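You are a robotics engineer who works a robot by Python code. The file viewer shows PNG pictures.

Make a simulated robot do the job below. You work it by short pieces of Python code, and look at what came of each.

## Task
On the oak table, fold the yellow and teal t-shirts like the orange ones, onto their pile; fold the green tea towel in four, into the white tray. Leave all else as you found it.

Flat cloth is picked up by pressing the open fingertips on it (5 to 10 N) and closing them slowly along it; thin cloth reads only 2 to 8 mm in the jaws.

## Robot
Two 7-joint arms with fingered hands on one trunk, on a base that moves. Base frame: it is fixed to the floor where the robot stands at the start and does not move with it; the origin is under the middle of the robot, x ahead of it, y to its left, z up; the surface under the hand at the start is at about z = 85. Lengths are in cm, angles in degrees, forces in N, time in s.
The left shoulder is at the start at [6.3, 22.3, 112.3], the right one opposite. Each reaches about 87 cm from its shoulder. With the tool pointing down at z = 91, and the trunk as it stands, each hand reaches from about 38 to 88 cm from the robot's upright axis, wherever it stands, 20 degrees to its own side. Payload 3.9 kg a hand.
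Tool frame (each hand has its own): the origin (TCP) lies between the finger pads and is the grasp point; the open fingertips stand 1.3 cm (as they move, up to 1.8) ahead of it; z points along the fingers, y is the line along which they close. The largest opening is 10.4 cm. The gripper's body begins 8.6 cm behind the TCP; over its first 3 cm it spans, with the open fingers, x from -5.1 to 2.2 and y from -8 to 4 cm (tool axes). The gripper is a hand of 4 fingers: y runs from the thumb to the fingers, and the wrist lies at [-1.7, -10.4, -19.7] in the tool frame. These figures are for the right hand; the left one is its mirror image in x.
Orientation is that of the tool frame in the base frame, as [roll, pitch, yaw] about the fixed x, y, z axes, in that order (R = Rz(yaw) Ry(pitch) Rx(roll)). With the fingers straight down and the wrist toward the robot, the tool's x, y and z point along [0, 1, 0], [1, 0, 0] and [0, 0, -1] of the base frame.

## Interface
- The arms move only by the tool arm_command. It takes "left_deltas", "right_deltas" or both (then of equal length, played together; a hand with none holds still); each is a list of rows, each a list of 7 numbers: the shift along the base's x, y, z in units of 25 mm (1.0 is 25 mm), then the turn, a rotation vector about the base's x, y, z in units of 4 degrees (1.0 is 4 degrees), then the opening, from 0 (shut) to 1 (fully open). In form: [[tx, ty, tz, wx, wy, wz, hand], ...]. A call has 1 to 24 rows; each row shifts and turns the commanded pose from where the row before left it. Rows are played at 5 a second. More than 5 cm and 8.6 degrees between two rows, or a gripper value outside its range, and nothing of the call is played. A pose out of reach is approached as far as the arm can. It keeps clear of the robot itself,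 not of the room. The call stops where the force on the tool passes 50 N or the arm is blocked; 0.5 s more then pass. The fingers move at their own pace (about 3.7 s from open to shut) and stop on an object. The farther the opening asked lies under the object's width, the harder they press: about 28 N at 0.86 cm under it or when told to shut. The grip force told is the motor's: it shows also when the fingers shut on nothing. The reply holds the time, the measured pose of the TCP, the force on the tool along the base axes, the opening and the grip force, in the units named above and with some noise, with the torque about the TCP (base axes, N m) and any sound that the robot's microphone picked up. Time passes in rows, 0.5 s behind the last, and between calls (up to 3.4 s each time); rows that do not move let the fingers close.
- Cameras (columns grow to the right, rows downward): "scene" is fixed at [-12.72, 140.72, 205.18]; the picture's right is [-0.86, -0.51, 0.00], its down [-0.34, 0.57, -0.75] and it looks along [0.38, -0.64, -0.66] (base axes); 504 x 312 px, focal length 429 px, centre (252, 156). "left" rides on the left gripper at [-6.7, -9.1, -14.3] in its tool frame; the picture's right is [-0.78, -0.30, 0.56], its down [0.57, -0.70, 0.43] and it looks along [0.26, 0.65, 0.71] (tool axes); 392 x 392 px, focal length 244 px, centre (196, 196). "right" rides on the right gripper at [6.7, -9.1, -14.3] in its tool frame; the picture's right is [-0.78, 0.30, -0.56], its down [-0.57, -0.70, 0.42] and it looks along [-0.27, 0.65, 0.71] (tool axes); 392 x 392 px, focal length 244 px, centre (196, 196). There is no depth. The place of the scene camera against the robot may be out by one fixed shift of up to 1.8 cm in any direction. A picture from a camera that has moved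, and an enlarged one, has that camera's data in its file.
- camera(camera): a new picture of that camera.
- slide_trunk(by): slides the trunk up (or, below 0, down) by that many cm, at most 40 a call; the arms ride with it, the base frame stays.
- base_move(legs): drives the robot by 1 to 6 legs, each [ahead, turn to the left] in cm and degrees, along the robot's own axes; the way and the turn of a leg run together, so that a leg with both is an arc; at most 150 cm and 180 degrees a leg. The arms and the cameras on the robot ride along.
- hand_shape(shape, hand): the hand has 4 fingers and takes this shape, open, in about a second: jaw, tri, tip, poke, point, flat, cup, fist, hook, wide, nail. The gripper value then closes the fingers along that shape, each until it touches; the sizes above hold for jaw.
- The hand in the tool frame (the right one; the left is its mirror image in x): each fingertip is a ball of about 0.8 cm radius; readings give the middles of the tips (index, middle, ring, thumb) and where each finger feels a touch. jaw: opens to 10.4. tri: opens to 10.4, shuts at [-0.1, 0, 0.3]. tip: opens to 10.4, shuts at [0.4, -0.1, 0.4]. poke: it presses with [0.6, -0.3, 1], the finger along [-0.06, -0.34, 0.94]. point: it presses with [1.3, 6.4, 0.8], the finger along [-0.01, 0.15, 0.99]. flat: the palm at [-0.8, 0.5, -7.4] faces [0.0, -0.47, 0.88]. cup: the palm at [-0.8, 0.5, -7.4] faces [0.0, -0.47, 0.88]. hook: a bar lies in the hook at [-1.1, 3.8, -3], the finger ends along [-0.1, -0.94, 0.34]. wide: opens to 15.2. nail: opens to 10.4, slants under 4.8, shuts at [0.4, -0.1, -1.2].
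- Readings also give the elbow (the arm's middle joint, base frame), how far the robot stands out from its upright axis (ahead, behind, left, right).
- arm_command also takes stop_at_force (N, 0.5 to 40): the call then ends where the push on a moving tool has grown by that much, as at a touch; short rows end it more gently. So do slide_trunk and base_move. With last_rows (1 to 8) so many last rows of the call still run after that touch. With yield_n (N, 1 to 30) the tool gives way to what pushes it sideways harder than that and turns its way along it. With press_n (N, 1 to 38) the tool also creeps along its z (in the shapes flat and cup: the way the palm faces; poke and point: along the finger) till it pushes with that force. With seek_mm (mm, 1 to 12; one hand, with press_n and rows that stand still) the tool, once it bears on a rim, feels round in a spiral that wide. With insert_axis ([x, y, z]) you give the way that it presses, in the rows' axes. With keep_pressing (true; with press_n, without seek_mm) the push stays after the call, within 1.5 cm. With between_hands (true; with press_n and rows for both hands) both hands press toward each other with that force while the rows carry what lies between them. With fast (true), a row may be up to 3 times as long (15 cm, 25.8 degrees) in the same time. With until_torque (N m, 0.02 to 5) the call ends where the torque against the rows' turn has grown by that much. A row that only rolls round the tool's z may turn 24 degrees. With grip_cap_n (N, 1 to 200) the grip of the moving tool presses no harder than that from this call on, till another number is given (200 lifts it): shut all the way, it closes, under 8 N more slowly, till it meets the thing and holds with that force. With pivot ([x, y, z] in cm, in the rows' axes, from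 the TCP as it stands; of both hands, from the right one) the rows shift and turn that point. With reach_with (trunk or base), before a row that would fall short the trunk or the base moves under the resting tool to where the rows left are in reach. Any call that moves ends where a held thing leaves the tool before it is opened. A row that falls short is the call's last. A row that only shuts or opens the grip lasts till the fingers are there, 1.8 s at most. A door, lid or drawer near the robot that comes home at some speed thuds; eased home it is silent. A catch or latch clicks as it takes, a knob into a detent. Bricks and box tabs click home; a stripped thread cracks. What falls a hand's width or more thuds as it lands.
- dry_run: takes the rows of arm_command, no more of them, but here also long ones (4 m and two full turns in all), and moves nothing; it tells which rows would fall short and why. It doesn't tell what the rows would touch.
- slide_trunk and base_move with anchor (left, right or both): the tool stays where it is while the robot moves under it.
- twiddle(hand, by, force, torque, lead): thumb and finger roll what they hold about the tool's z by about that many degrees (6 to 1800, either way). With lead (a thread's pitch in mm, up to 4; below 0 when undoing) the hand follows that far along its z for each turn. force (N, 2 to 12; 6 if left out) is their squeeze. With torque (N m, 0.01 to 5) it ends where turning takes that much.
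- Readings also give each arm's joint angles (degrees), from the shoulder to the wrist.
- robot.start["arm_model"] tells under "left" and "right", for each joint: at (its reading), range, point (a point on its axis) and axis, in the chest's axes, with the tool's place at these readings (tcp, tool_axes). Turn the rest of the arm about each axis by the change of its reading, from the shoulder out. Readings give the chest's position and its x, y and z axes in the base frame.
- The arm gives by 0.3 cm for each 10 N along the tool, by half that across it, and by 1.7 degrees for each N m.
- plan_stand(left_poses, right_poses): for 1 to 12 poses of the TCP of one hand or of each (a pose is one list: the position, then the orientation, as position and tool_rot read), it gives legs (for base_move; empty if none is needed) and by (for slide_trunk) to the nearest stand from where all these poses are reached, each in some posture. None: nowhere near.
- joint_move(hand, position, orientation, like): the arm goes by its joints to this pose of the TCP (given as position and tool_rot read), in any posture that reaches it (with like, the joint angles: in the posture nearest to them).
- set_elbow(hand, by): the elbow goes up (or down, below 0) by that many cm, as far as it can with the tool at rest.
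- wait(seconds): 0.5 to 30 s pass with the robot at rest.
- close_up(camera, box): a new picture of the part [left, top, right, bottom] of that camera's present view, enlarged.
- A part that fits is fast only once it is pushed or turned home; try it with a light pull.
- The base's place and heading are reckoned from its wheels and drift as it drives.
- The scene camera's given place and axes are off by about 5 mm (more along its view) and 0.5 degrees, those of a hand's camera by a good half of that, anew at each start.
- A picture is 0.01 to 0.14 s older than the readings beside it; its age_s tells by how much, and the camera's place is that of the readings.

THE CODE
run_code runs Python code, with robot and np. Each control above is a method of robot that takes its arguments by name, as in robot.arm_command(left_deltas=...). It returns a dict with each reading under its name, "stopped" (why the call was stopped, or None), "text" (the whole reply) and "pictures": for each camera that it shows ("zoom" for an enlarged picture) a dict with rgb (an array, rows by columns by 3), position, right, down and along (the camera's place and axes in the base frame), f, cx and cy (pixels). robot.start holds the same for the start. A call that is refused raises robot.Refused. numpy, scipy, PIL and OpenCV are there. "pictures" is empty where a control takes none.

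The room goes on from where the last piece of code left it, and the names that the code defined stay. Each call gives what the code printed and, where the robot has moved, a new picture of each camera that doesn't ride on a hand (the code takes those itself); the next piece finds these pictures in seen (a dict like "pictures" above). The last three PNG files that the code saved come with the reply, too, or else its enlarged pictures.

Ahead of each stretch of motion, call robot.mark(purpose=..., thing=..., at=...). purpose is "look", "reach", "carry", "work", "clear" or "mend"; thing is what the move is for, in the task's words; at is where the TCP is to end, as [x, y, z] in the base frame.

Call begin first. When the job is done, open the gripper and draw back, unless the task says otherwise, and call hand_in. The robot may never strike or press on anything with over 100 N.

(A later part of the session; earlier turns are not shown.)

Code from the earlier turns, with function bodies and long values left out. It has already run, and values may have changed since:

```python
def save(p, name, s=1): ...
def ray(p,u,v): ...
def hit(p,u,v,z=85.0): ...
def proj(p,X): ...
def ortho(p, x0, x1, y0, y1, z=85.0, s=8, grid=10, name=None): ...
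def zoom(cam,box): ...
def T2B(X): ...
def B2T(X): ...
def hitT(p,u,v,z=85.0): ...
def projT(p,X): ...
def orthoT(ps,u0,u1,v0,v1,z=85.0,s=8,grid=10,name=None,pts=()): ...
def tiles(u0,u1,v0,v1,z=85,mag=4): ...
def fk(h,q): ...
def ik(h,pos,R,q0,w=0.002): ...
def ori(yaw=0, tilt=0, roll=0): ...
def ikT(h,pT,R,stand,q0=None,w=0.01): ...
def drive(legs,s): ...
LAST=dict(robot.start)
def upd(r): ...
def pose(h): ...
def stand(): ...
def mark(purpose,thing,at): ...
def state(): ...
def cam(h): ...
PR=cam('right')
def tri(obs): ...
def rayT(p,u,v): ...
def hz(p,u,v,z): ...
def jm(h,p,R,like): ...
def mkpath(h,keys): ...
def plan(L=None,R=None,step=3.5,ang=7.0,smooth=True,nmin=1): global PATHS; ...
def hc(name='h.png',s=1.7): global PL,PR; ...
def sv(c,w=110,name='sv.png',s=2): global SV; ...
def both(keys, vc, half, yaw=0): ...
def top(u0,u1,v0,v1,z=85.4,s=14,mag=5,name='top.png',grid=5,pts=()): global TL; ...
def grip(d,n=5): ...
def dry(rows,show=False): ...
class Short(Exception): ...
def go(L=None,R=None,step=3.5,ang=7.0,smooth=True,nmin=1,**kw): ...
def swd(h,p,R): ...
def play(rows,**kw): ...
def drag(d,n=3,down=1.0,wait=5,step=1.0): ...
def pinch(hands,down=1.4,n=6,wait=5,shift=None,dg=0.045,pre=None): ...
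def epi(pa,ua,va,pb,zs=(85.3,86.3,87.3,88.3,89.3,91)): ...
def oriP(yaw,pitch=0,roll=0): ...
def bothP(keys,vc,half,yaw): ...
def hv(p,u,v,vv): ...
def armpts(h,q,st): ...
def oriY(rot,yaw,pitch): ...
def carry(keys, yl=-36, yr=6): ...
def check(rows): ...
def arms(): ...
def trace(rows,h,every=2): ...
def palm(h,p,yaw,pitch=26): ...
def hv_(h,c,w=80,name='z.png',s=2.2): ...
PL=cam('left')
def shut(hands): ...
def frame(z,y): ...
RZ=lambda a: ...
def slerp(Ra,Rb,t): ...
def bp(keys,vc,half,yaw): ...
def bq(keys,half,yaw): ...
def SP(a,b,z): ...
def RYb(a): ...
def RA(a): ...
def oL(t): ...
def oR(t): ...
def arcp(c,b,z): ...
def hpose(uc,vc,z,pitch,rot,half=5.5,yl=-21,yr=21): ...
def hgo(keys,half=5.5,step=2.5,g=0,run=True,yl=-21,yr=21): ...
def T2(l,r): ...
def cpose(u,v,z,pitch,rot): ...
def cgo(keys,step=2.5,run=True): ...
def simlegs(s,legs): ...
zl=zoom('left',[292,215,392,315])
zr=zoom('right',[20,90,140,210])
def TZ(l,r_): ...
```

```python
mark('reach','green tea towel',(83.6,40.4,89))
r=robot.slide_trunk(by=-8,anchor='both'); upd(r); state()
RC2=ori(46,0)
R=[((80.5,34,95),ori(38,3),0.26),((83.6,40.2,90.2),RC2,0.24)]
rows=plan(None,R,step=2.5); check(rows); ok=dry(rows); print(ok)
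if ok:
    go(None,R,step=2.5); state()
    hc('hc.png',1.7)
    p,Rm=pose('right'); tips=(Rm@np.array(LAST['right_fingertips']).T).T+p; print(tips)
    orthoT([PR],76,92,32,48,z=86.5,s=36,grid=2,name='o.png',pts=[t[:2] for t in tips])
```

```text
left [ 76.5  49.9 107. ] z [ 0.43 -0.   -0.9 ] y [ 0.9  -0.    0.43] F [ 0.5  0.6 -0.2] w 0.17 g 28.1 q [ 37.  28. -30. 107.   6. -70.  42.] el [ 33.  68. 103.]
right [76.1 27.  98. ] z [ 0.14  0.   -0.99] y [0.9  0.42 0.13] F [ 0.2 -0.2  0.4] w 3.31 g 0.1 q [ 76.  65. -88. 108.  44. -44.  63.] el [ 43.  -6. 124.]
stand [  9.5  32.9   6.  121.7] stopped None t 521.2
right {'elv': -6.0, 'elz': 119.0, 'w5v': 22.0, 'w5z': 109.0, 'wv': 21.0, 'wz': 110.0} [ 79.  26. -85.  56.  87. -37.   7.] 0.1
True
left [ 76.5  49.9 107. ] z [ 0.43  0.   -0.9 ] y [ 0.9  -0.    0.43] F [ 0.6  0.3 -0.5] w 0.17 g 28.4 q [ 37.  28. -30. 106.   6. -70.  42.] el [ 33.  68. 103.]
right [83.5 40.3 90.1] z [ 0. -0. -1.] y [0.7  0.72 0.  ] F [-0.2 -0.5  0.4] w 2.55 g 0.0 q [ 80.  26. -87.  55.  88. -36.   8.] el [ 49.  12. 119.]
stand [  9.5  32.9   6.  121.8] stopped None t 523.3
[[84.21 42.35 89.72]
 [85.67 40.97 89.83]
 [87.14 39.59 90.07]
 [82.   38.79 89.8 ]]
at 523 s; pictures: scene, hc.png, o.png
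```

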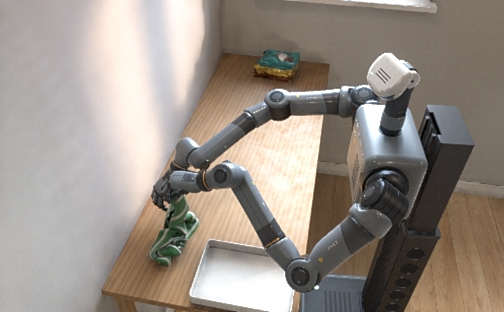

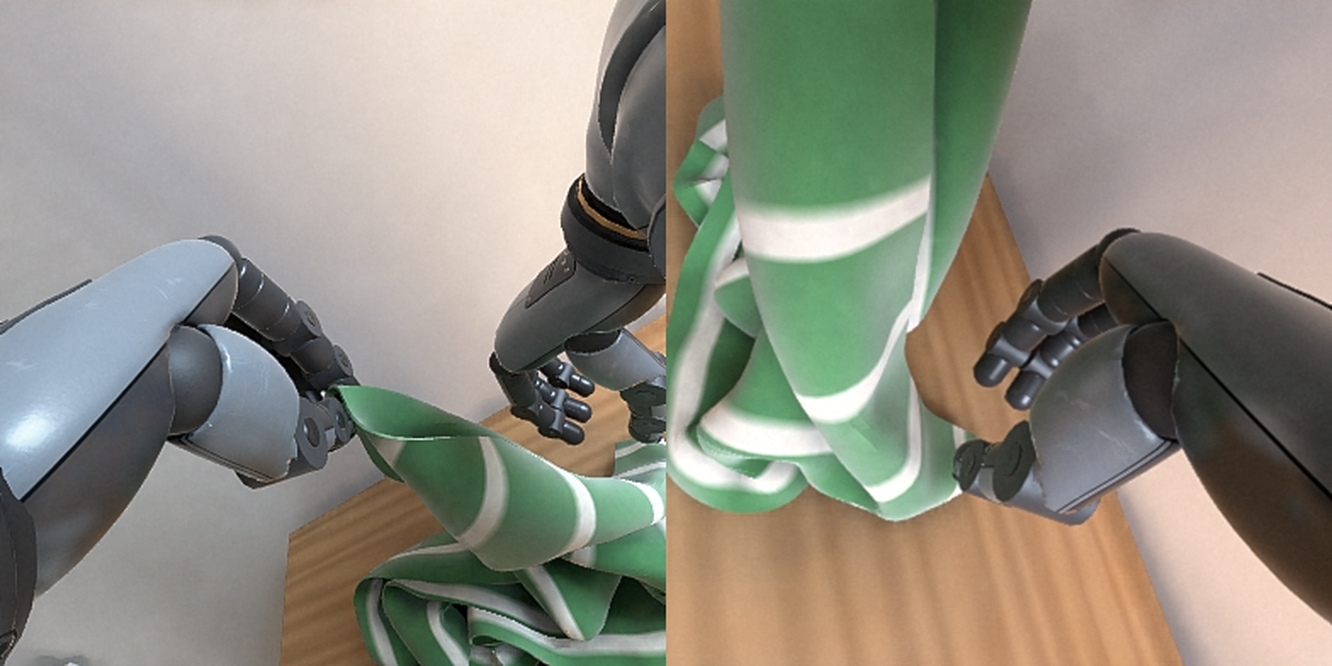

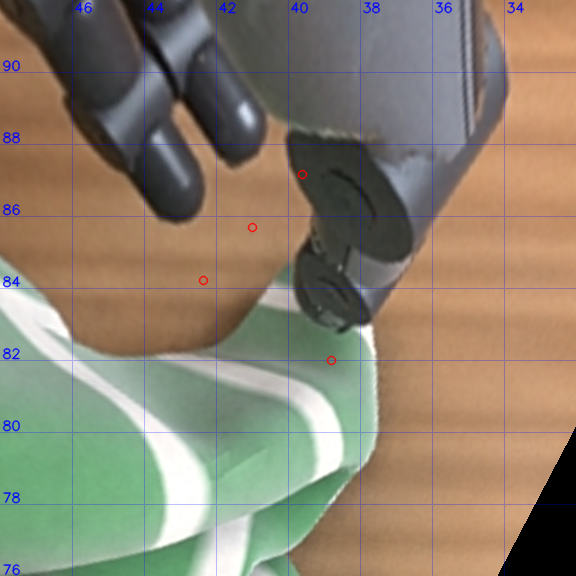

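```python
go(None,[((84.0,40.3,88.2),RC2,0.24)],step=1.5)
pinch(['right'],down=1.4,n=5)
mark('work','green tea towel',(80,32,100))
try:
    go(None,[((83.3,39.3,90),RC2,0),((81.5,36.5,96),ori(35,5),0)],step=2); state()
except Short: pass
hc('hc.png',1.7)
sv((80,42,95),90,'sv.png',2)
```

```text
left [ 76.5  49.9 107.1] z [ 0.43 -0.   -0.9 ] y [ 0.9  -0.    0.43] F [ 0.4  0.6 -0.6] w 0.17 g 28.2 q [ 37.  28. -30. 106.   6. -70.  42.] el [ 33.  68. 103.]
right [84.1 40.3 86.5] z [ 0.  0. -1.] y [0.69 0.72 0.  ] F [ 0.8 -0.6  5.7] w 0.7 g 27.7 q [ 76.  19. -84.  44.  91. -36.  -2.] el [ 49.  15. 116.]
stand [  9.5  32.9   6.  121.8] stopped None t 528.3
left [ 76.5  49.9 107. ] z [ 0.43 -0.   -0.9 ] y [ 0.9  -0.    0.43] F [ 0.4  0.4 -0.4] w 0.17 g 28.0 q [ 37.  28. -30. 106.   6. -70.  42.] el [ 33.  68. 103.]
right [81.5 36.5 95.8] z [ 0.07  0.05 -1.  ] y [0.82 0.57 0.09] F [ 0.3 -0.4  0.4] w 0.12 g 28.4 q [ 81.  44. -89.  82.  64. -36.  42.] el [ 49.   4. 122.]
stand [  9.5  32.9   6.  121.8] stopped None t 530.5
at 531 s; pictures: scene, hc.png, sv.png
```

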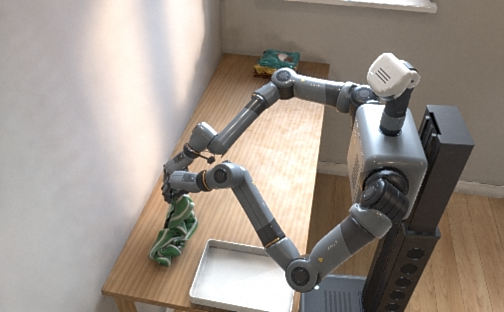

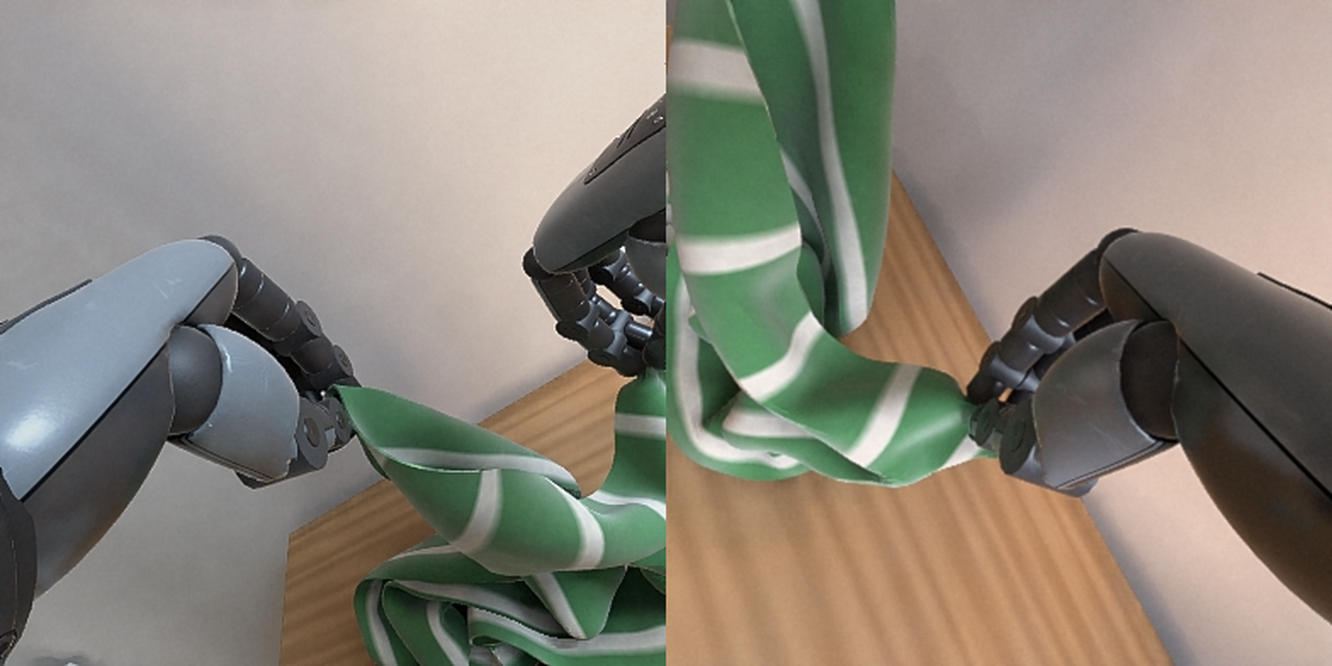

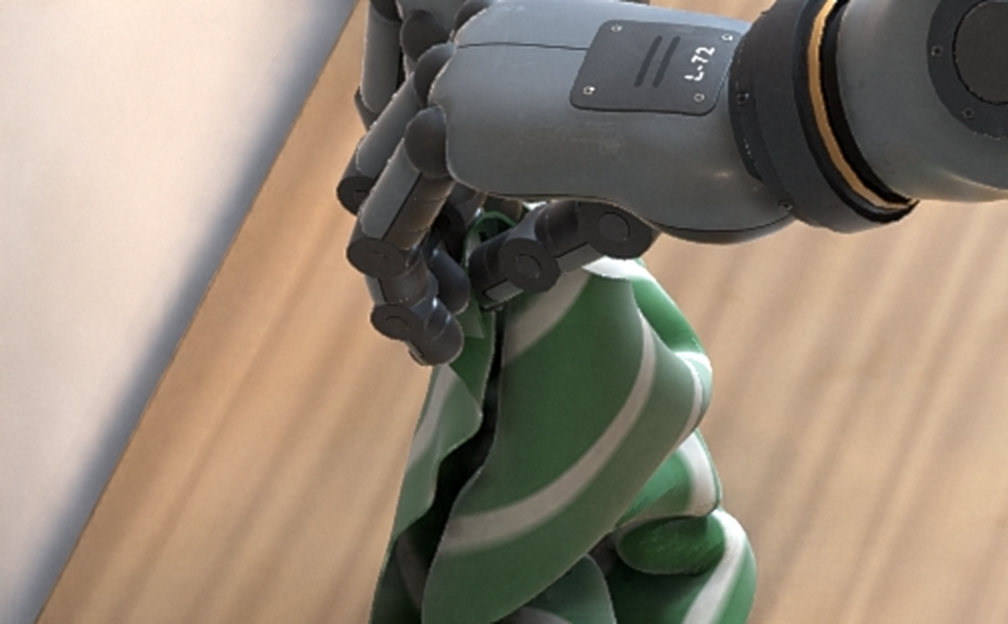

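```python
mark('work','green tea towel',(77,44,138))
L=[((77.5,52,113),oriP(0,28),0),((78,52,124),oriP(-3,36),0),((77,48,138),oriP(-5,42),0)]
R=[((79.5,32,107),oriP(20,18),0),((78,28.5,122),oriP(10,33),0),((77,24,138),oriP(5,42),0)]
rows=plan(L,R,step=3); check(rows); ok=dry(rows); print(ok)
if ok:
    go(L,R,step=3); state()
    hc('hc.png',1.7)
    sv((77,38,115),190,'sv.png',2)
```

```text
left {'elv': 66.0, 'elz': 103.0, 'w5v': 46.0, 'w5z': 117.0, 'wv': 51.0, 'wz': 120.0} [ 69.  31. -22. 102.  18. -80.  34.] 0.0
right {'elv': -7.0, 'elz': 122.0, 'w5v': 23.0, 'w5z': 112.0, 'wv': 21.0, 'wz': 114.0} [ 97.  76. -69. 115.  40. -67.  73.] 0.0
True
left [ 77.   48.  137.9] z [ 0.67 -0.   -0.74] y [ 0.74 -0.08  0.67] F [ 0.5  0.5 -0.3] w 0.17 g 27.9 q [ 69.  31. -22. 102.  18. -80.  35.] el [ 43.  66. 117.]
right [ 77.   23.9 138. ] z [ 0.67 -0.   -0.74] y [0.74 0.09 0.67] F [ 0.  -0.5  0.1] w 0.0 g 28.3 q [ 98.  76. -70. 115.  40. -67.  73.] el [ 40.  -7. 134.]
stand [  9.5  32.9   6.  121.8] stopped None t 534.1
at 535 s; pictures: scene, hc.png, sv.png
```

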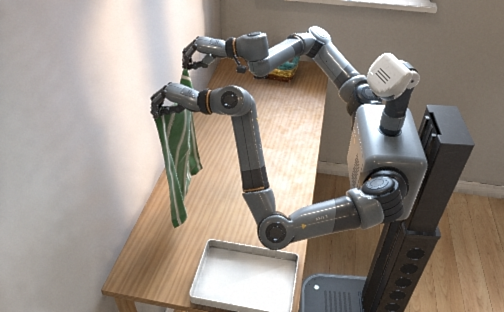

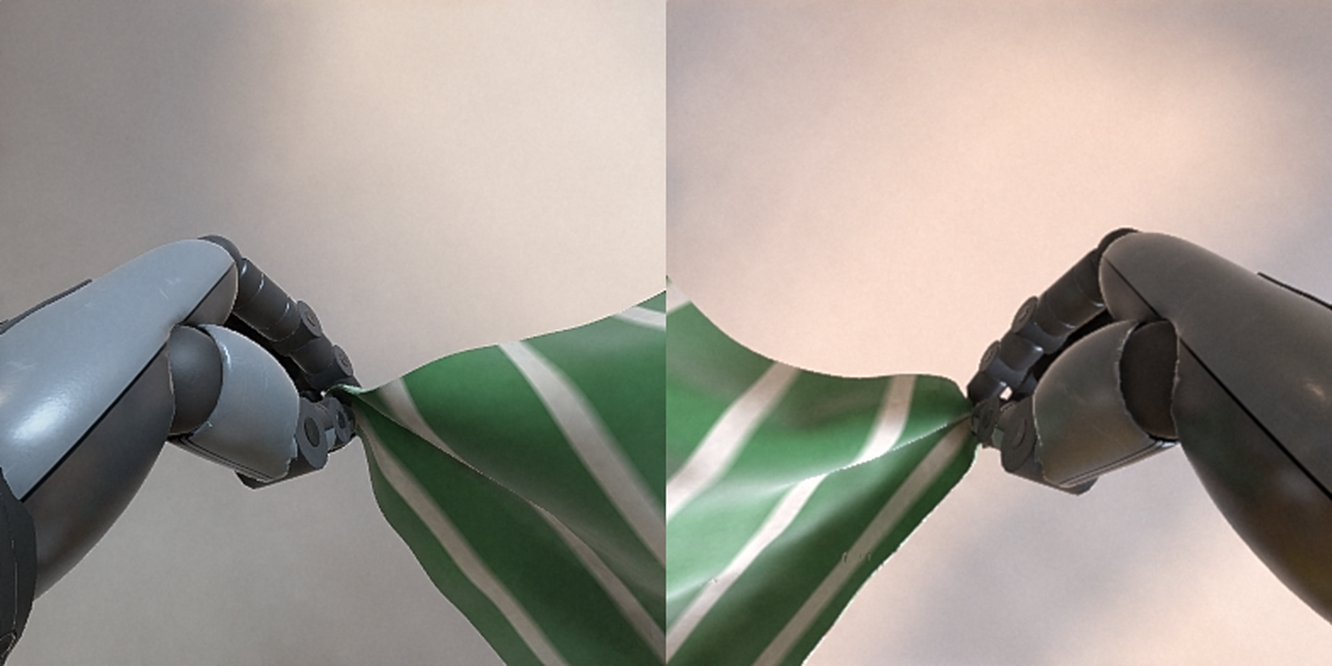

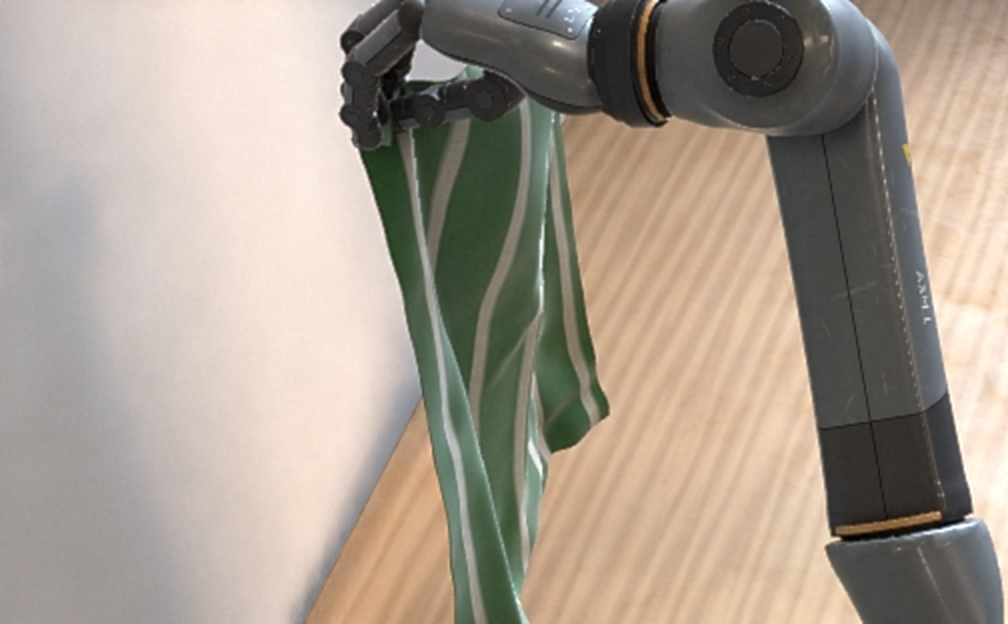

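```python
sv((77,42,102),130,'sv.png',2)
hv_('right',(77,25,137.5),110,'z.png',1.6)
hv_('left',(77,47,137.5),110,'z2.png',1.6)
# stripe crossings on the top edge, from each hand camera, cut with the plane u=const
for nm,p_,pts in (('L',PL,[(392,381),(508,344),(628,309)]),('R',PR,[(903-666.4,376),(787-666.4,366),(678-666.4,292)])):
    for px in pts:
        o,d=rayT(p_,px[0]/1.7,px[1]/1.7)[:2]
        print(nm,px,[ (o+d*(z-o[2])/d[2]).round(1) for z in (138,136.5)], [(o+d*(u-o[0])/d[0]).round(1) for u in (77,75)])
```

```text
right [179. 241.]
left [212. 240.]
L (392, 381) [array([ 75.5,  44.9, 138. ]), array([ 81.1,  45.9, 136.5])] [array([ 77. ,  45.2, 137.6]), array([ 75. ,  44.8, 138.1])]
L (508, 344) [array([ 71.4,  41.2, 138. ]), array([ 75.5,  40.8, 136.5])] [array([ 77. ,  40.7, 135.9]), array([ 75. ,  40.9, 136.7])]
L (628, 309) [array([ 69. ,  39.2, 138. ]), array([ 72.2,  38.1, 136.5])] [array([ 77. ,  36.5, 134.3]), array([ 75. ,  37.2, 135.2])]
R (236.60000000000002, 376) [array([ 73.5,  28.5, 138. ]), array([ 78.2,  28. , 136.5])] [array([ 77. ,  28.1, 136.9]), array([ 75. ,  28.3, 137.5])]
R (120.60000000000002, 366) [array([ 69.3,  30.9, 138. ]), array([ 72.4,  31.3, 136.5])] [array([ 77. ,  31.9, 134.3]), array([ 75. ,  31.6, 135.3])]
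R (11.600000000000023, 292) [array([ 69.1,  33.4, 138. ]), array([ 72.2,  34.6, 136.5])] [array([ 77. ,  36.6, 134.2]), array([ 75. ,  35.8, 135.1])]
at 538 s; pictures: sv.png, z.png, z2.png
```

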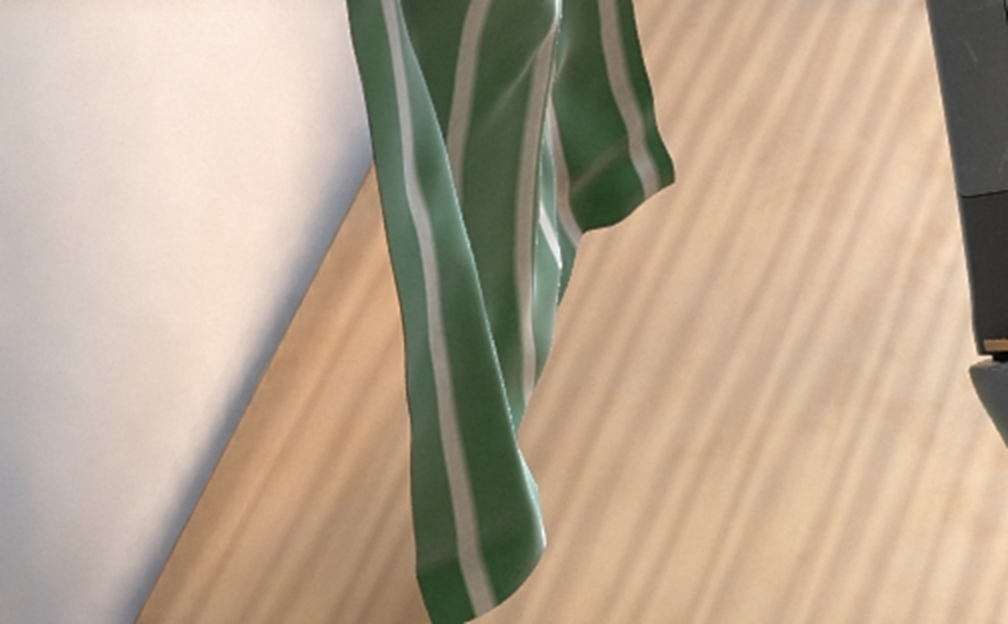

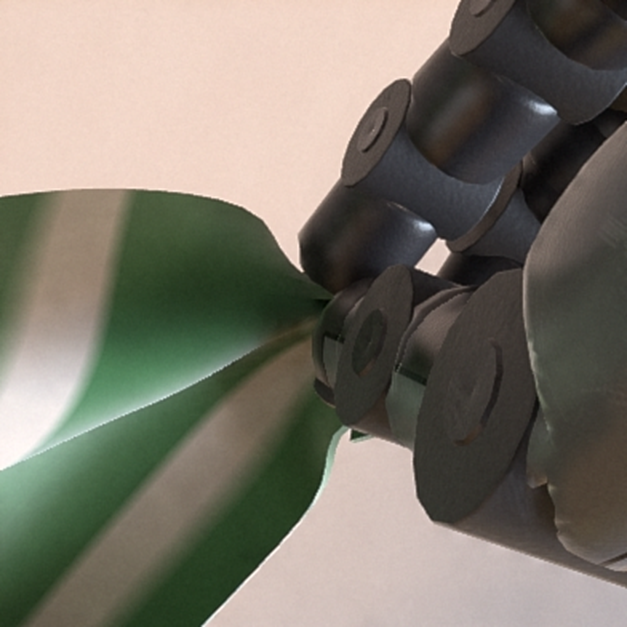

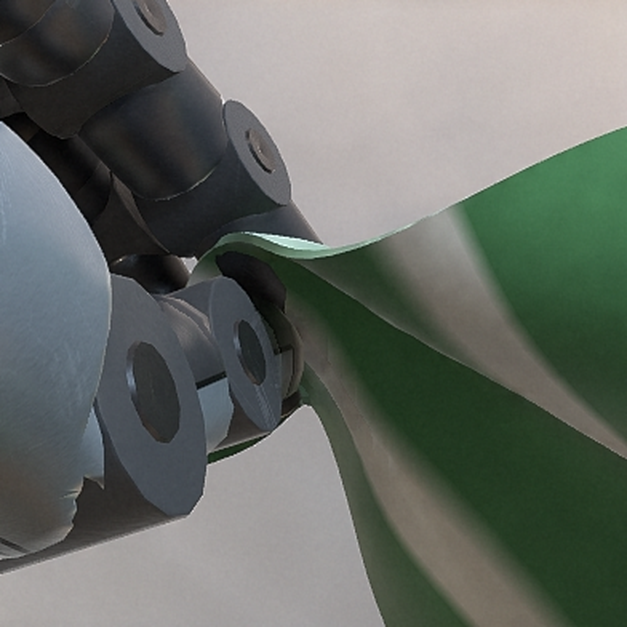

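```python
sv((77,48,94),60,'sv.png',1.5)
g=SV['rgb'].astype(int); m=(g[:,:,1]>g[:,:,0]+12)
ys,xs=np.nonzero(m); k=ys.argmax(); print(xs[k],ys[k],[hv(SV,xs[k],ys[k],v).round(1) for v in (47,49,51)])
sv((77,42,102),130,'sv2.png',1)
print([hv(SV,675/2,180/2,v).round(1) for v in (20,22,24,26)])
```

```text
204 261 [array([80.4, 47. , 85.4]), array([79.4, 49. , 88. ]), array([78.4, 51. , 90.7])]
[array([76.5, 20. , 89.7]), array([75.8, 22. , 91.7]), array([75.1, 24. , 93.7]), array([74.3, 26. , 95.6])]
at 538 s; pictures: sv.png, sv2.png
```

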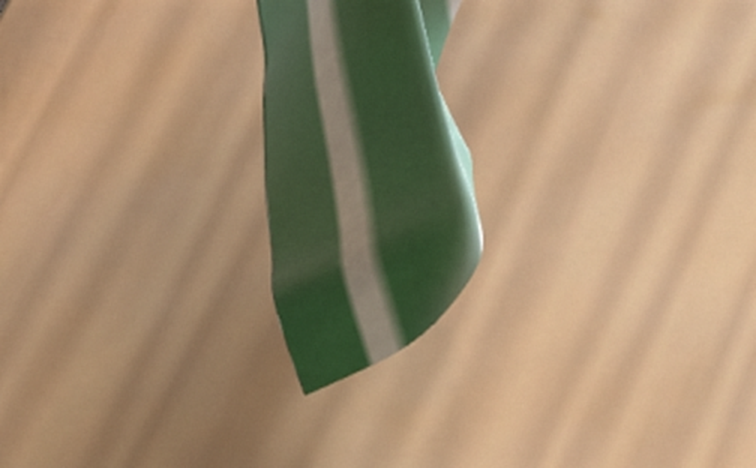

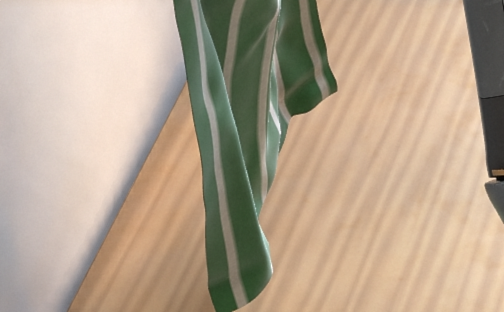

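```python
r=robot.base_move(legs=[[-8,-6]]); upd(r); state()
def tq(keys,half=14.0,yaw=5):
    L=[((k[0],k[1]+half,k[2]),oriP(-yaw,k[3]),k[4] if len(k)>4 else 0) for k in keys]
    R=[((k[0],k[1]-half,k[2]),oriP(yaw,k[3]),k[4] if len(k)>4 else 0) for k in keys]
    return L,R
def tgo(keys,half=14.0,yaw=5,step=2.2,run=True):
    L,R=tq(keys,half,yaw); rows=plan(L,R,step=step); check(rows); ok=dry(rows)
    if ok and run: go(L,R,step=step); state()
    return ok
ok=tgo([(82,27,137,48)],half=13.7)
print(ok)
hc('hc.png',1.7)
sv((80,30,108),170,'sv.png',2)
```

```text
left [ 70.2  40.4 138. ] z [ 0.67 -0.08 -0.74] y [ 0.72 -0.16  0.67] F [ 0.   0.3 -0.7] w 0.14 g 28.1 q [ 69.  31. -22. 102.  18. -80.  35.] el [ 38.  62. 117.]
right [ 67.7  16.5 138. ] z [ 0.66 -0.07 -0.74] y [0.75 0.01 0.67] F [-0.1 -0.1  0. ] w 0.0 g 27.7 q [ 98.  76. -70. 115.  40. -67.  73.] el [ 27. -11. 134.]
stand [  1.7  32.2  -0.4 121.8] stopped None t 539.4
left {'elv': 58.0, 'elz': 117.0, 'w5v': 39.0, 'w5z': 138.0, 'wv': 43.0, 'wz': 143.0} [ 75.  27. -28.  75.   8. -59.  39.] 0.0
right {'elv': -11.0, 'elz': 131.0, 'w5v': 13.0, 'w5z': 137.0, 'wv': 11.0, 'wz': 143.0} [ 93.  63. -73.  84.  32. -40.  67.] 0.0
left [ 82.   40.7 137.1] z [ 0.74  0.   -0.67] y [ 0.67 -0.09  0.74] F [ 0.4  0.4 -0.5] w 0.14 g 27.9 q [ 75.  26. -28.  74.   7. -59.  39.] el [ 39.  58. 120.]
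right [ 82.   13.3 137. ] z [ 0.74 -0.   -0.67] y [0.67 0.09 0.74] F [-0.  -0.3  0.2] w 0.0 g 28.1 q [ 92.  63. -72.  83.  32. -40.  66.] el [ 33.  -7. 131.]
stand [  1.7  32.2  -0.4 121.7] stopped None t 542.1
True
at 543 s; pictures: scene, hc.png, sv.png
```

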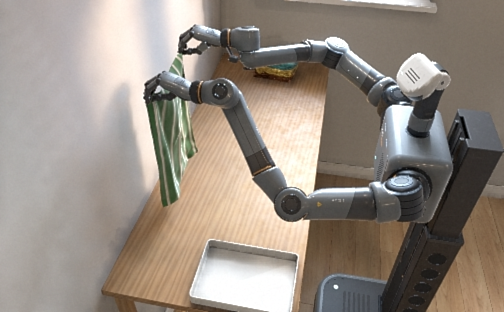

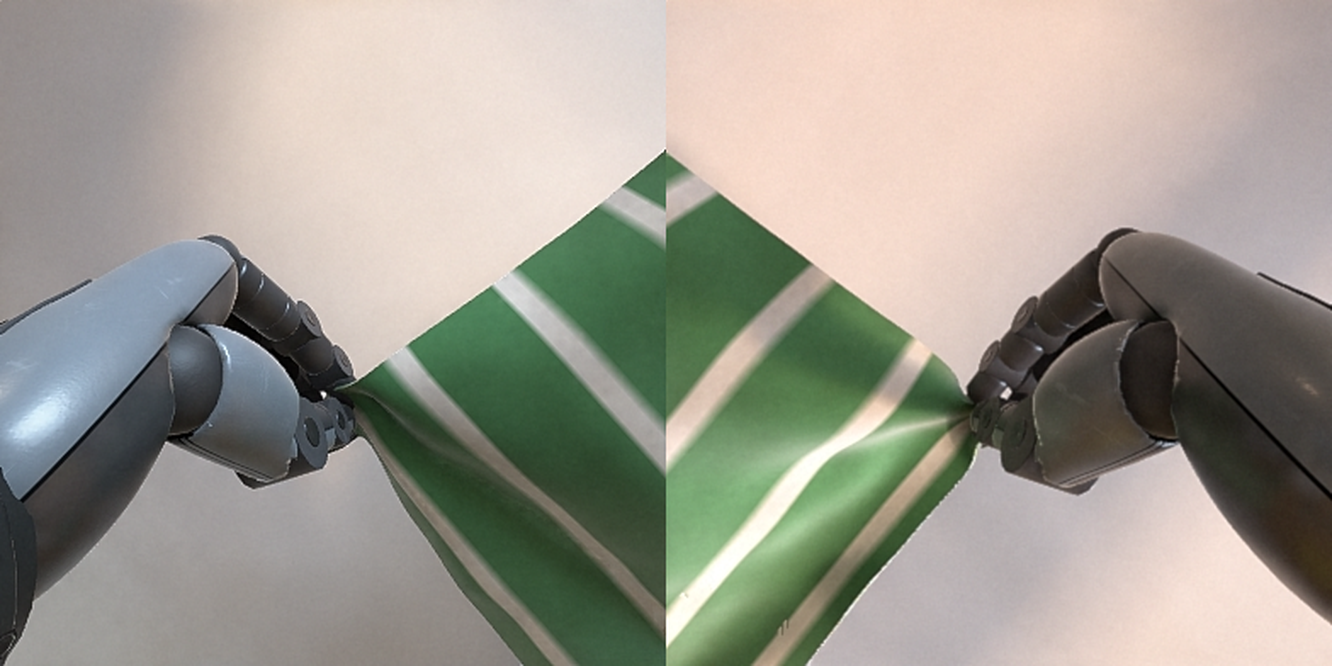

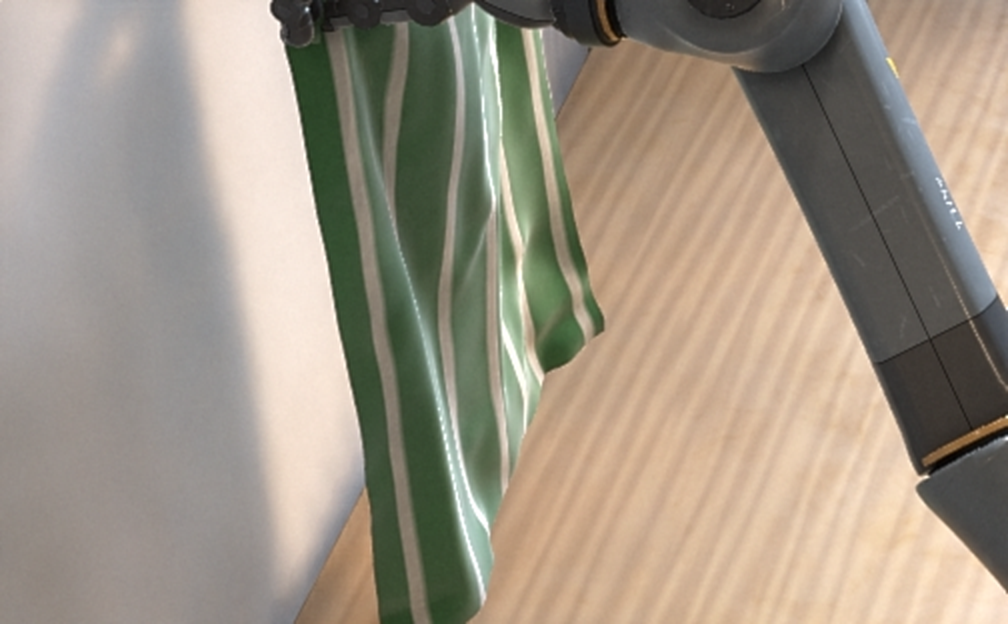

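```python
mark('work','green tea towel',(51,40.7,107.5))
ok=tgo([(82.5,27,133.5,44),(79.5,27,130,38),(72,27,124,28),(63,27,117,17),(55,27,110.5,8),(51,27,107.5,4)],half=13.7,step=2.0)
print(ok)
top(45,95,0,55,z=85.3,s=14)
hc('hc.png',1.7)
```

```text
left {'elv': 58.0, 'elz': 101.0, 'w5v': 39.0, 'w5z': 123.0, 'wv': 43.0, 'wz': 126.0} [  32.   27.  -31.  136.   18. -112.   49.] 0.0
right {'elv': -17.0, 'elz': 110.0, 'w5v': 12.0, 'w5z': 123.0, 'wv': 11.0, 'wz': 127.0} [ 26.  61. -20. 141.  44. -92.  54.] 0.8
left [ 51.1  40.6 107.4] z [ 0.07 -0.   -1.  ] y [ 0.99 -0.09  0.07] F [ 0.4  0.3 -0.6] w 0.14 g 28.2 q [  32.   26.  -31.  135.   16. -112.   48.] el [ 27.  64. 101.]
right [ 51.1  13.3 107.4] z [ 0.07 -0.   -1.  ] y [0.99 0.09 0.07] F [ 0.3 -0.2  0.1] w 0.0 g 27.6 q [ 31.  80. -28. 144.  51. -78.  64.] el [ 19. -17. 119.]
stand [  1.7  32.2  -0.4 121.8] stopped None t 549.5
True
at 550 s; pictures: scene, top.png, hc.png
```

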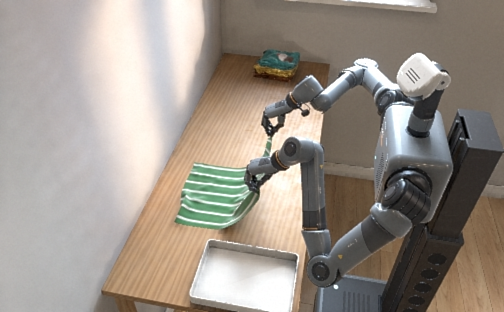

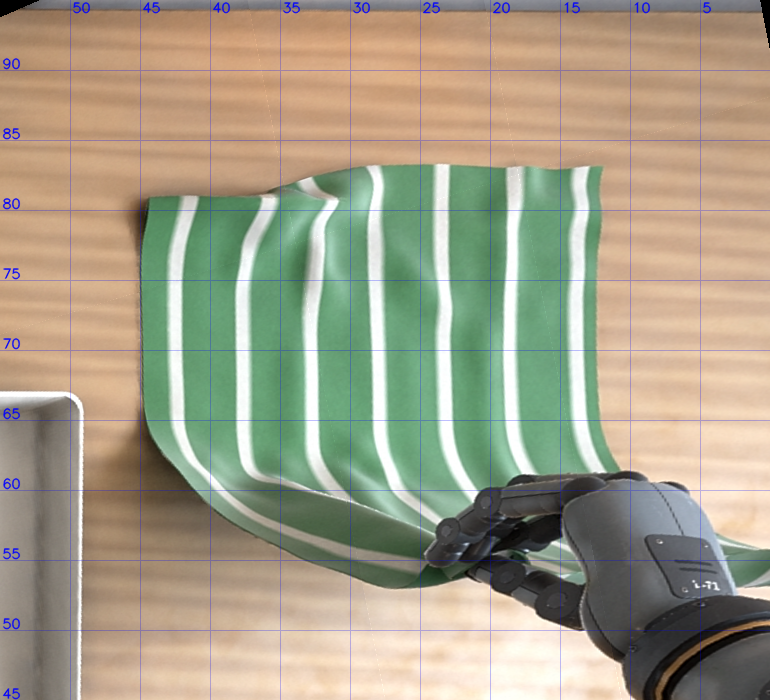

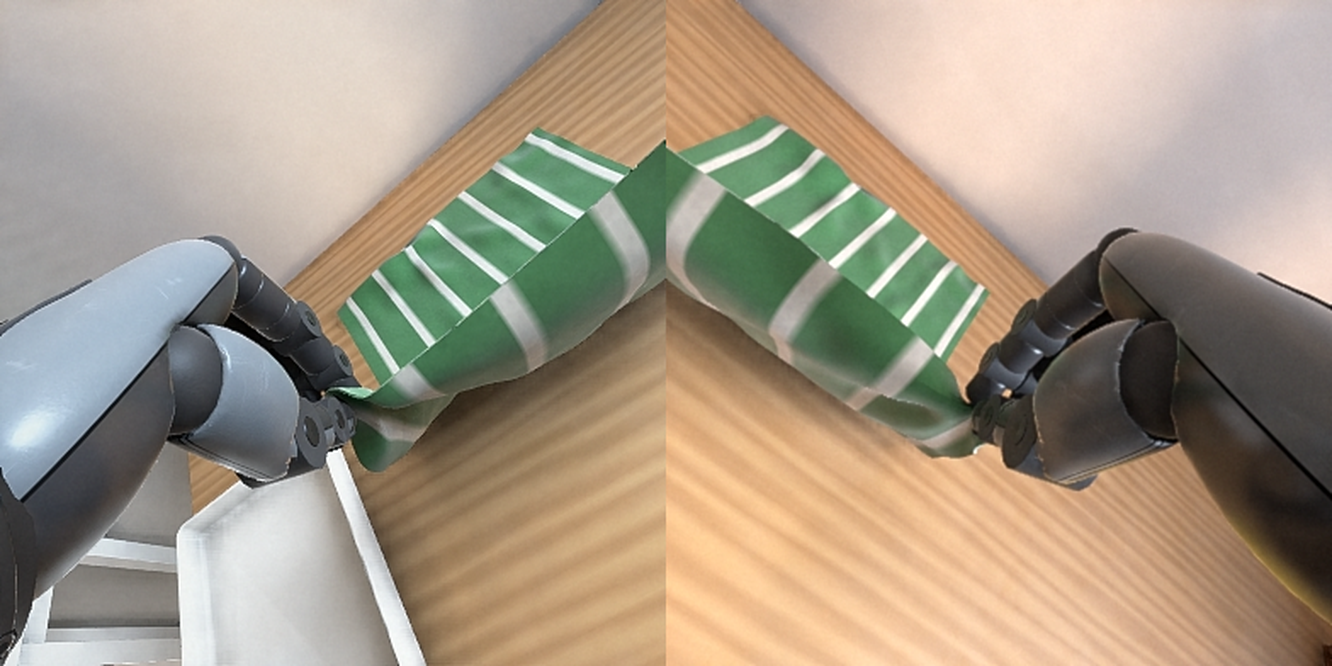

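```python
sv((81,38,85.5),50,'sv.png',2)
hv_('left',(81,38,85.5),90,'z.png',2)
orthoT([PL],60,90,5,50,z=85.3,s=16,grid=5,name='o.png')
```

```text
left [219. 167.]
at 550 s; pictures: sv.png, z.png, o.png
```

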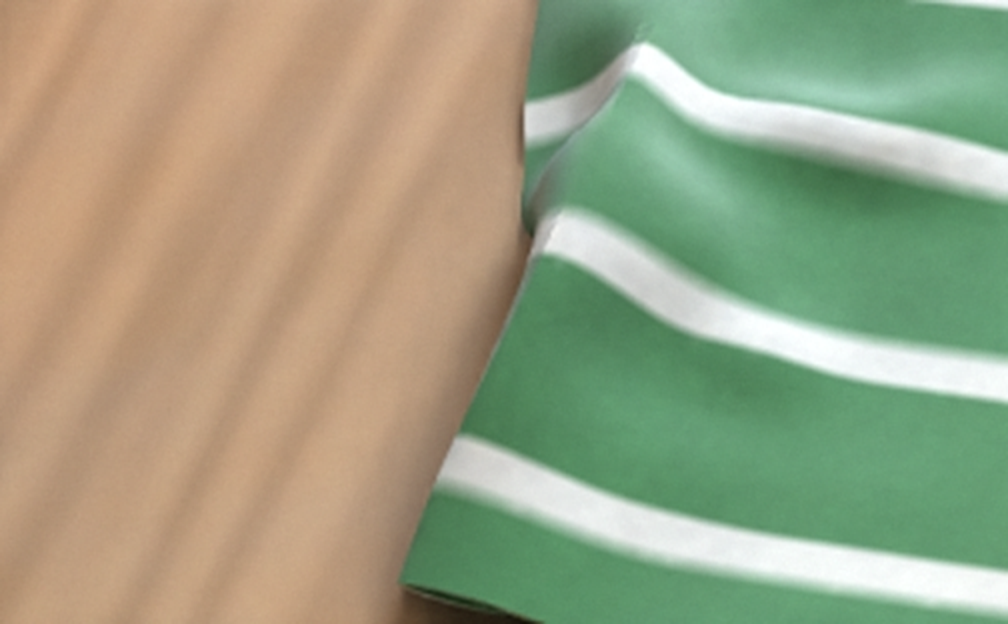

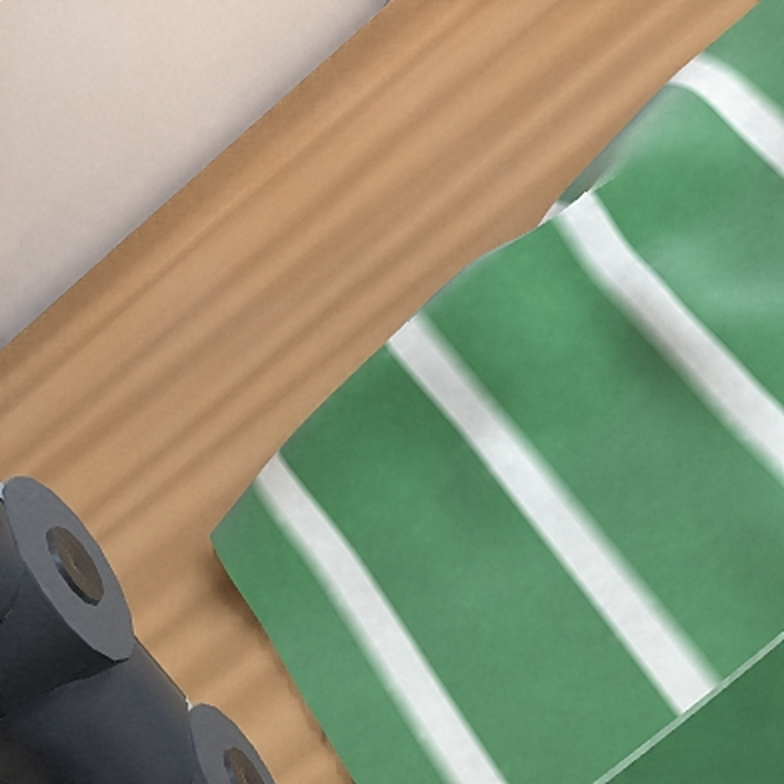

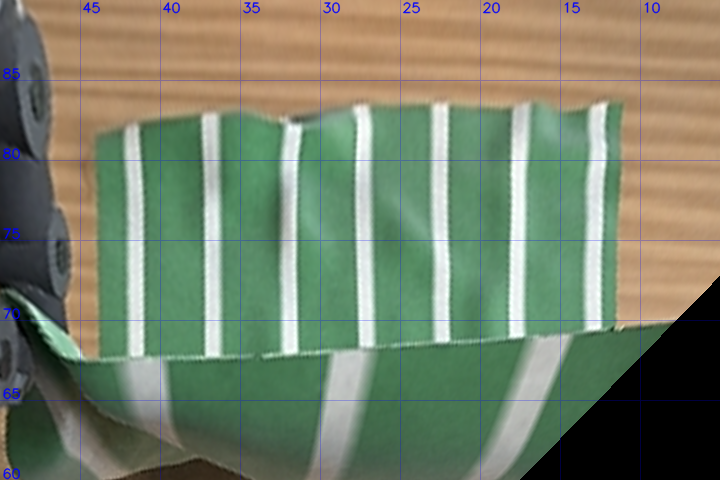

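```python
mark('work','green tea towel',(41,40.7,107.4))
r=robot.base_move(legs=[[-10,0]]); upd(r); state()
top(45,95,0,55,z=85.3,s=14)
sv((74,38,85.5),50,'sv.png',1.5)
```

```text
left [ 40.9  41.2 107.4] z [ 0.07 -0.   -1.  ] y [ 0.99 -0.08  0.07] F [ 0.8  0.2 -0.2] w 0.14 g 27.9 q [  32.   26.  -31.  135.   16. -112.   48.] el [ 17.  64. 101.]
right [ 41.1  13.9 107.4] z [ 0.07 -0.   -1.  ] y [0.99 0.09 0.07] F [ 0.2 -0.4 -0.2] w 0.0 g 28.0 q [ 32.  80. -28. 144.  51. -78.  64.] el [  9. -17. 119.]
stand [ -8.3  32.5   0.1 121.8] stopped None t 552.1
at 553 s; pictures: scene, top.png, sv.png
```

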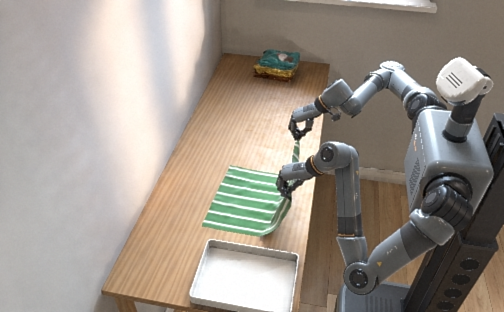

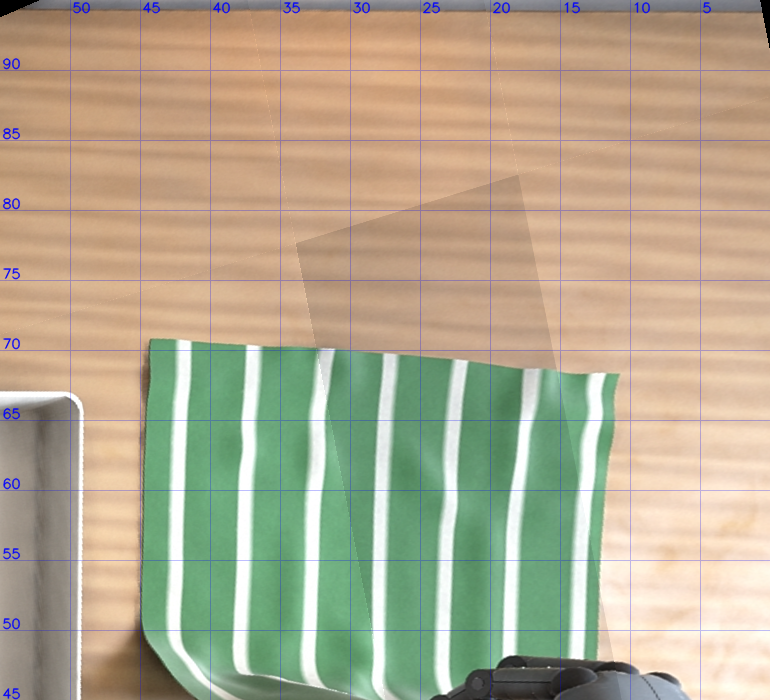

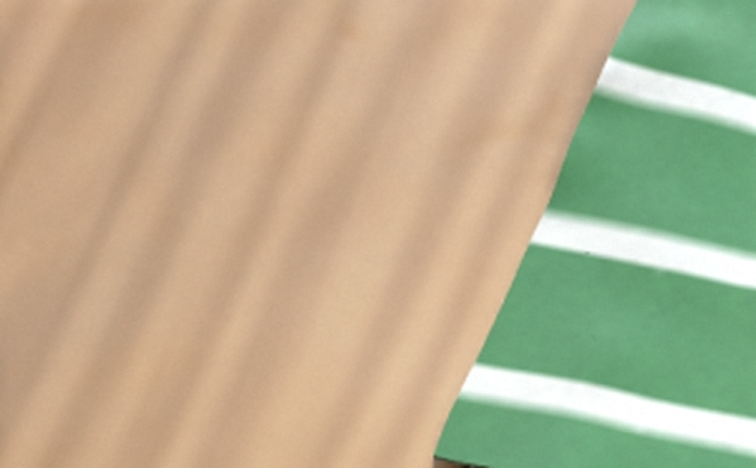

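```python
mark('work','green tea towel',(69,41.5,88))
r=robot.base_move(legs=[[5,0]]); upd(r); state()
hc('hc.png',1.7)
orthoT([PL],45,80,5,50,z=85.3,s=16,grid=2,name='o.png')
orthoT([PR],45,80,5,50,z=85.3,s=16,grid=2,name='o2.png')
```

```text
left [ 45.9  41.3 107.4] z [ 0.07 -0.   -1.  ] y [ 0.99 -0.08  0.07] F [ 0.8  0.4 -0.2] w 0.14 g 27.9 q [  32.   26.  -31.  135.   16. -112.   48.] el [ 22.  64. 101.]
right [ 46.1  14.  107.4] z [ 0.07 -0.   -1.  ] y [0.99 0.09 0.07] F [-0.6  0.   0.2] w 0.0 g 28.5 q [ 32.  80. -28. 144.  51. -78.  64.] el [ 15. -17. 119.]
stand [ -3.7  32.7   0.2 121.8] stopped None t 554.3
at 555 s; pictures: scene, hc.png, o.png, o2.png
```

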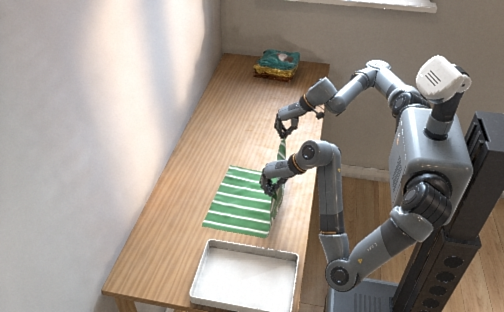

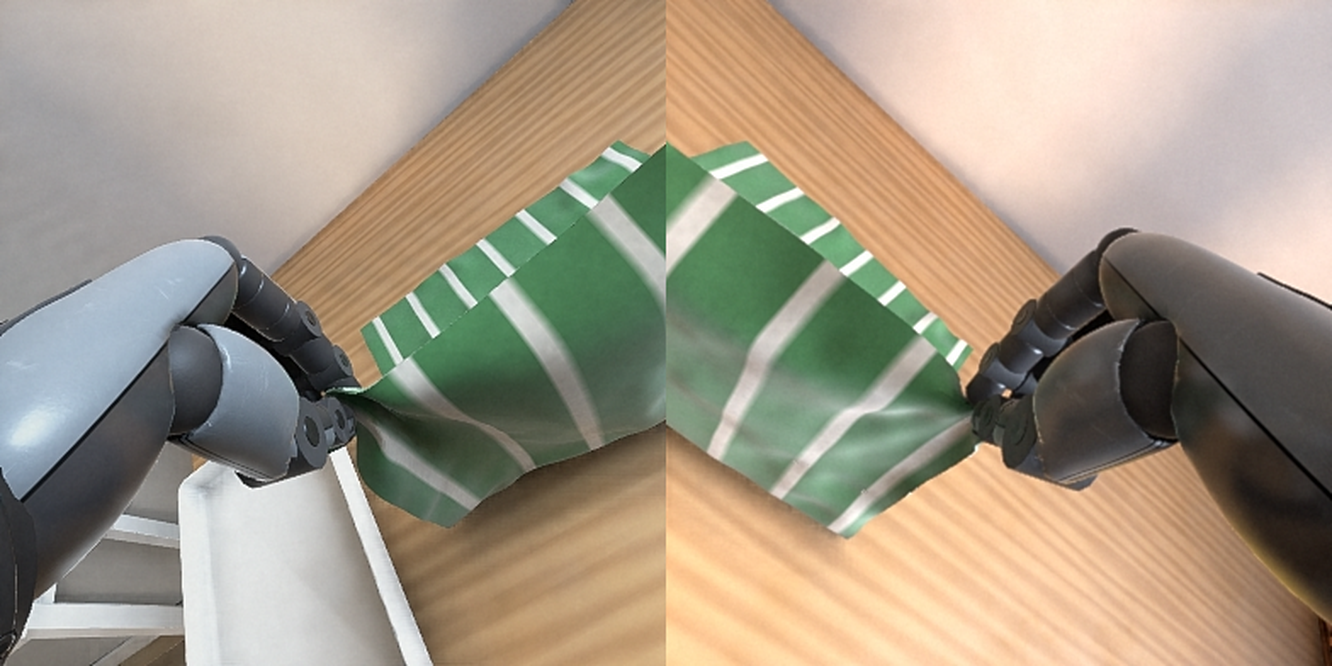

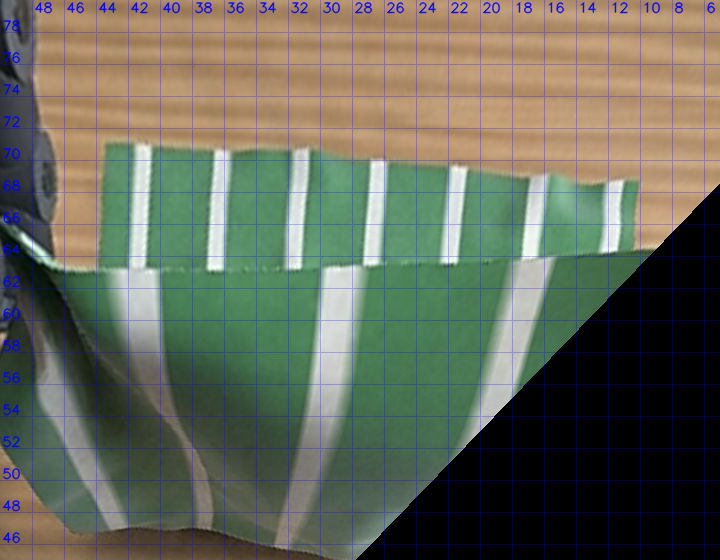

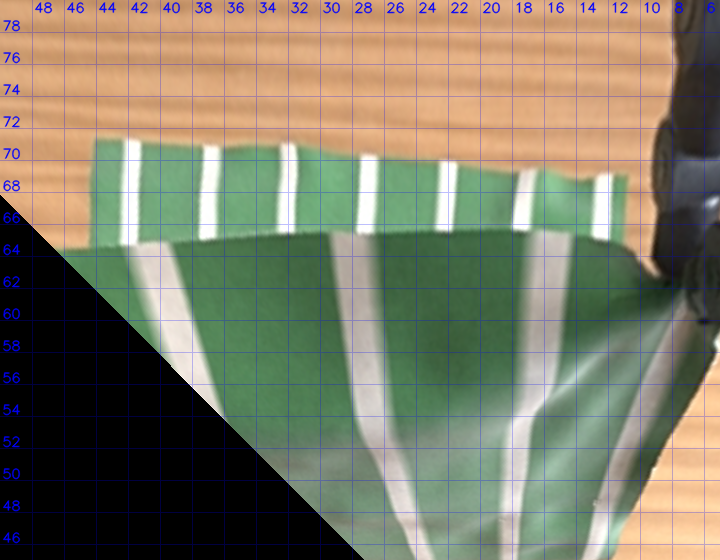

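```python
def tq2(keys,yaw=5):
    L=[((k[0]+k[4],k[1]+13.7,k[2]),oriP(-yaw-3,k[3]),k[5] if len(k)>5 else 0) for k in keys]
    R=[((k[0]-k[4],k[1]-13.7,k[2]),oriP(yaw-3,k[3]),k[5] if len(k)>5 else 0) for k in keys]
    return L,R
L,R=tq2([(51,27.3,106,3,0.2),(56.5,26.9,103,2,0.4),(63,26.4,96,0,0.5),(66.3,26.1,89.8,-5,0.5)])
rows=plan(L,R,step=1.8); check(rows); ok=dry(rows); print(ok)
if ok:
    go(L,R,step=1.8); state()
    hc('hc.png',1.7)
    top(38,80,0,55,z=85.4,s=14)
```

```text
left {'elv': 59.0, 'elz': 101.0, 'w5v': 38.0, 'w5z': 109.0, 'wv': 43.0, 'wz': 110.0} [ 47.  18. -36.  72.  25. -72.  34.] 0.0
right {'elv': -13.0, 'elz': 108.0, 'w5v': 15.0, 'w5z': 108.0, 'wv': 10.0, 'wz': 110.0} [ 43.  41. -42.  84.  39. -68.  39.] 0.0
True
left [66.7 39.8 89.8] z [-0.08 -0.   -1.  ] y [ 0.99 -0.14 -0.08] F [0.4 0.6 0. ] w 0.12 g 28.2 q [ 47.  17. -36.  72.  24. -72.  33.] el [ 28.  59. 105.]
right [65.7 12.4 89.8] z [-0.09  0.   -1.  ] y [ 1.    0.04 -0.09] F [ 0.  -0.5  0.1] w 0.0 g 27.5 q [ 48.  47. -52.  85.  44. -63.  45.] el [ 26.  -6. 111.]
stand [ -3.7  32.7   0.2 121.8] stopped None t 560.1
at 560 s; pictures: scene, hc.png, top.png
```

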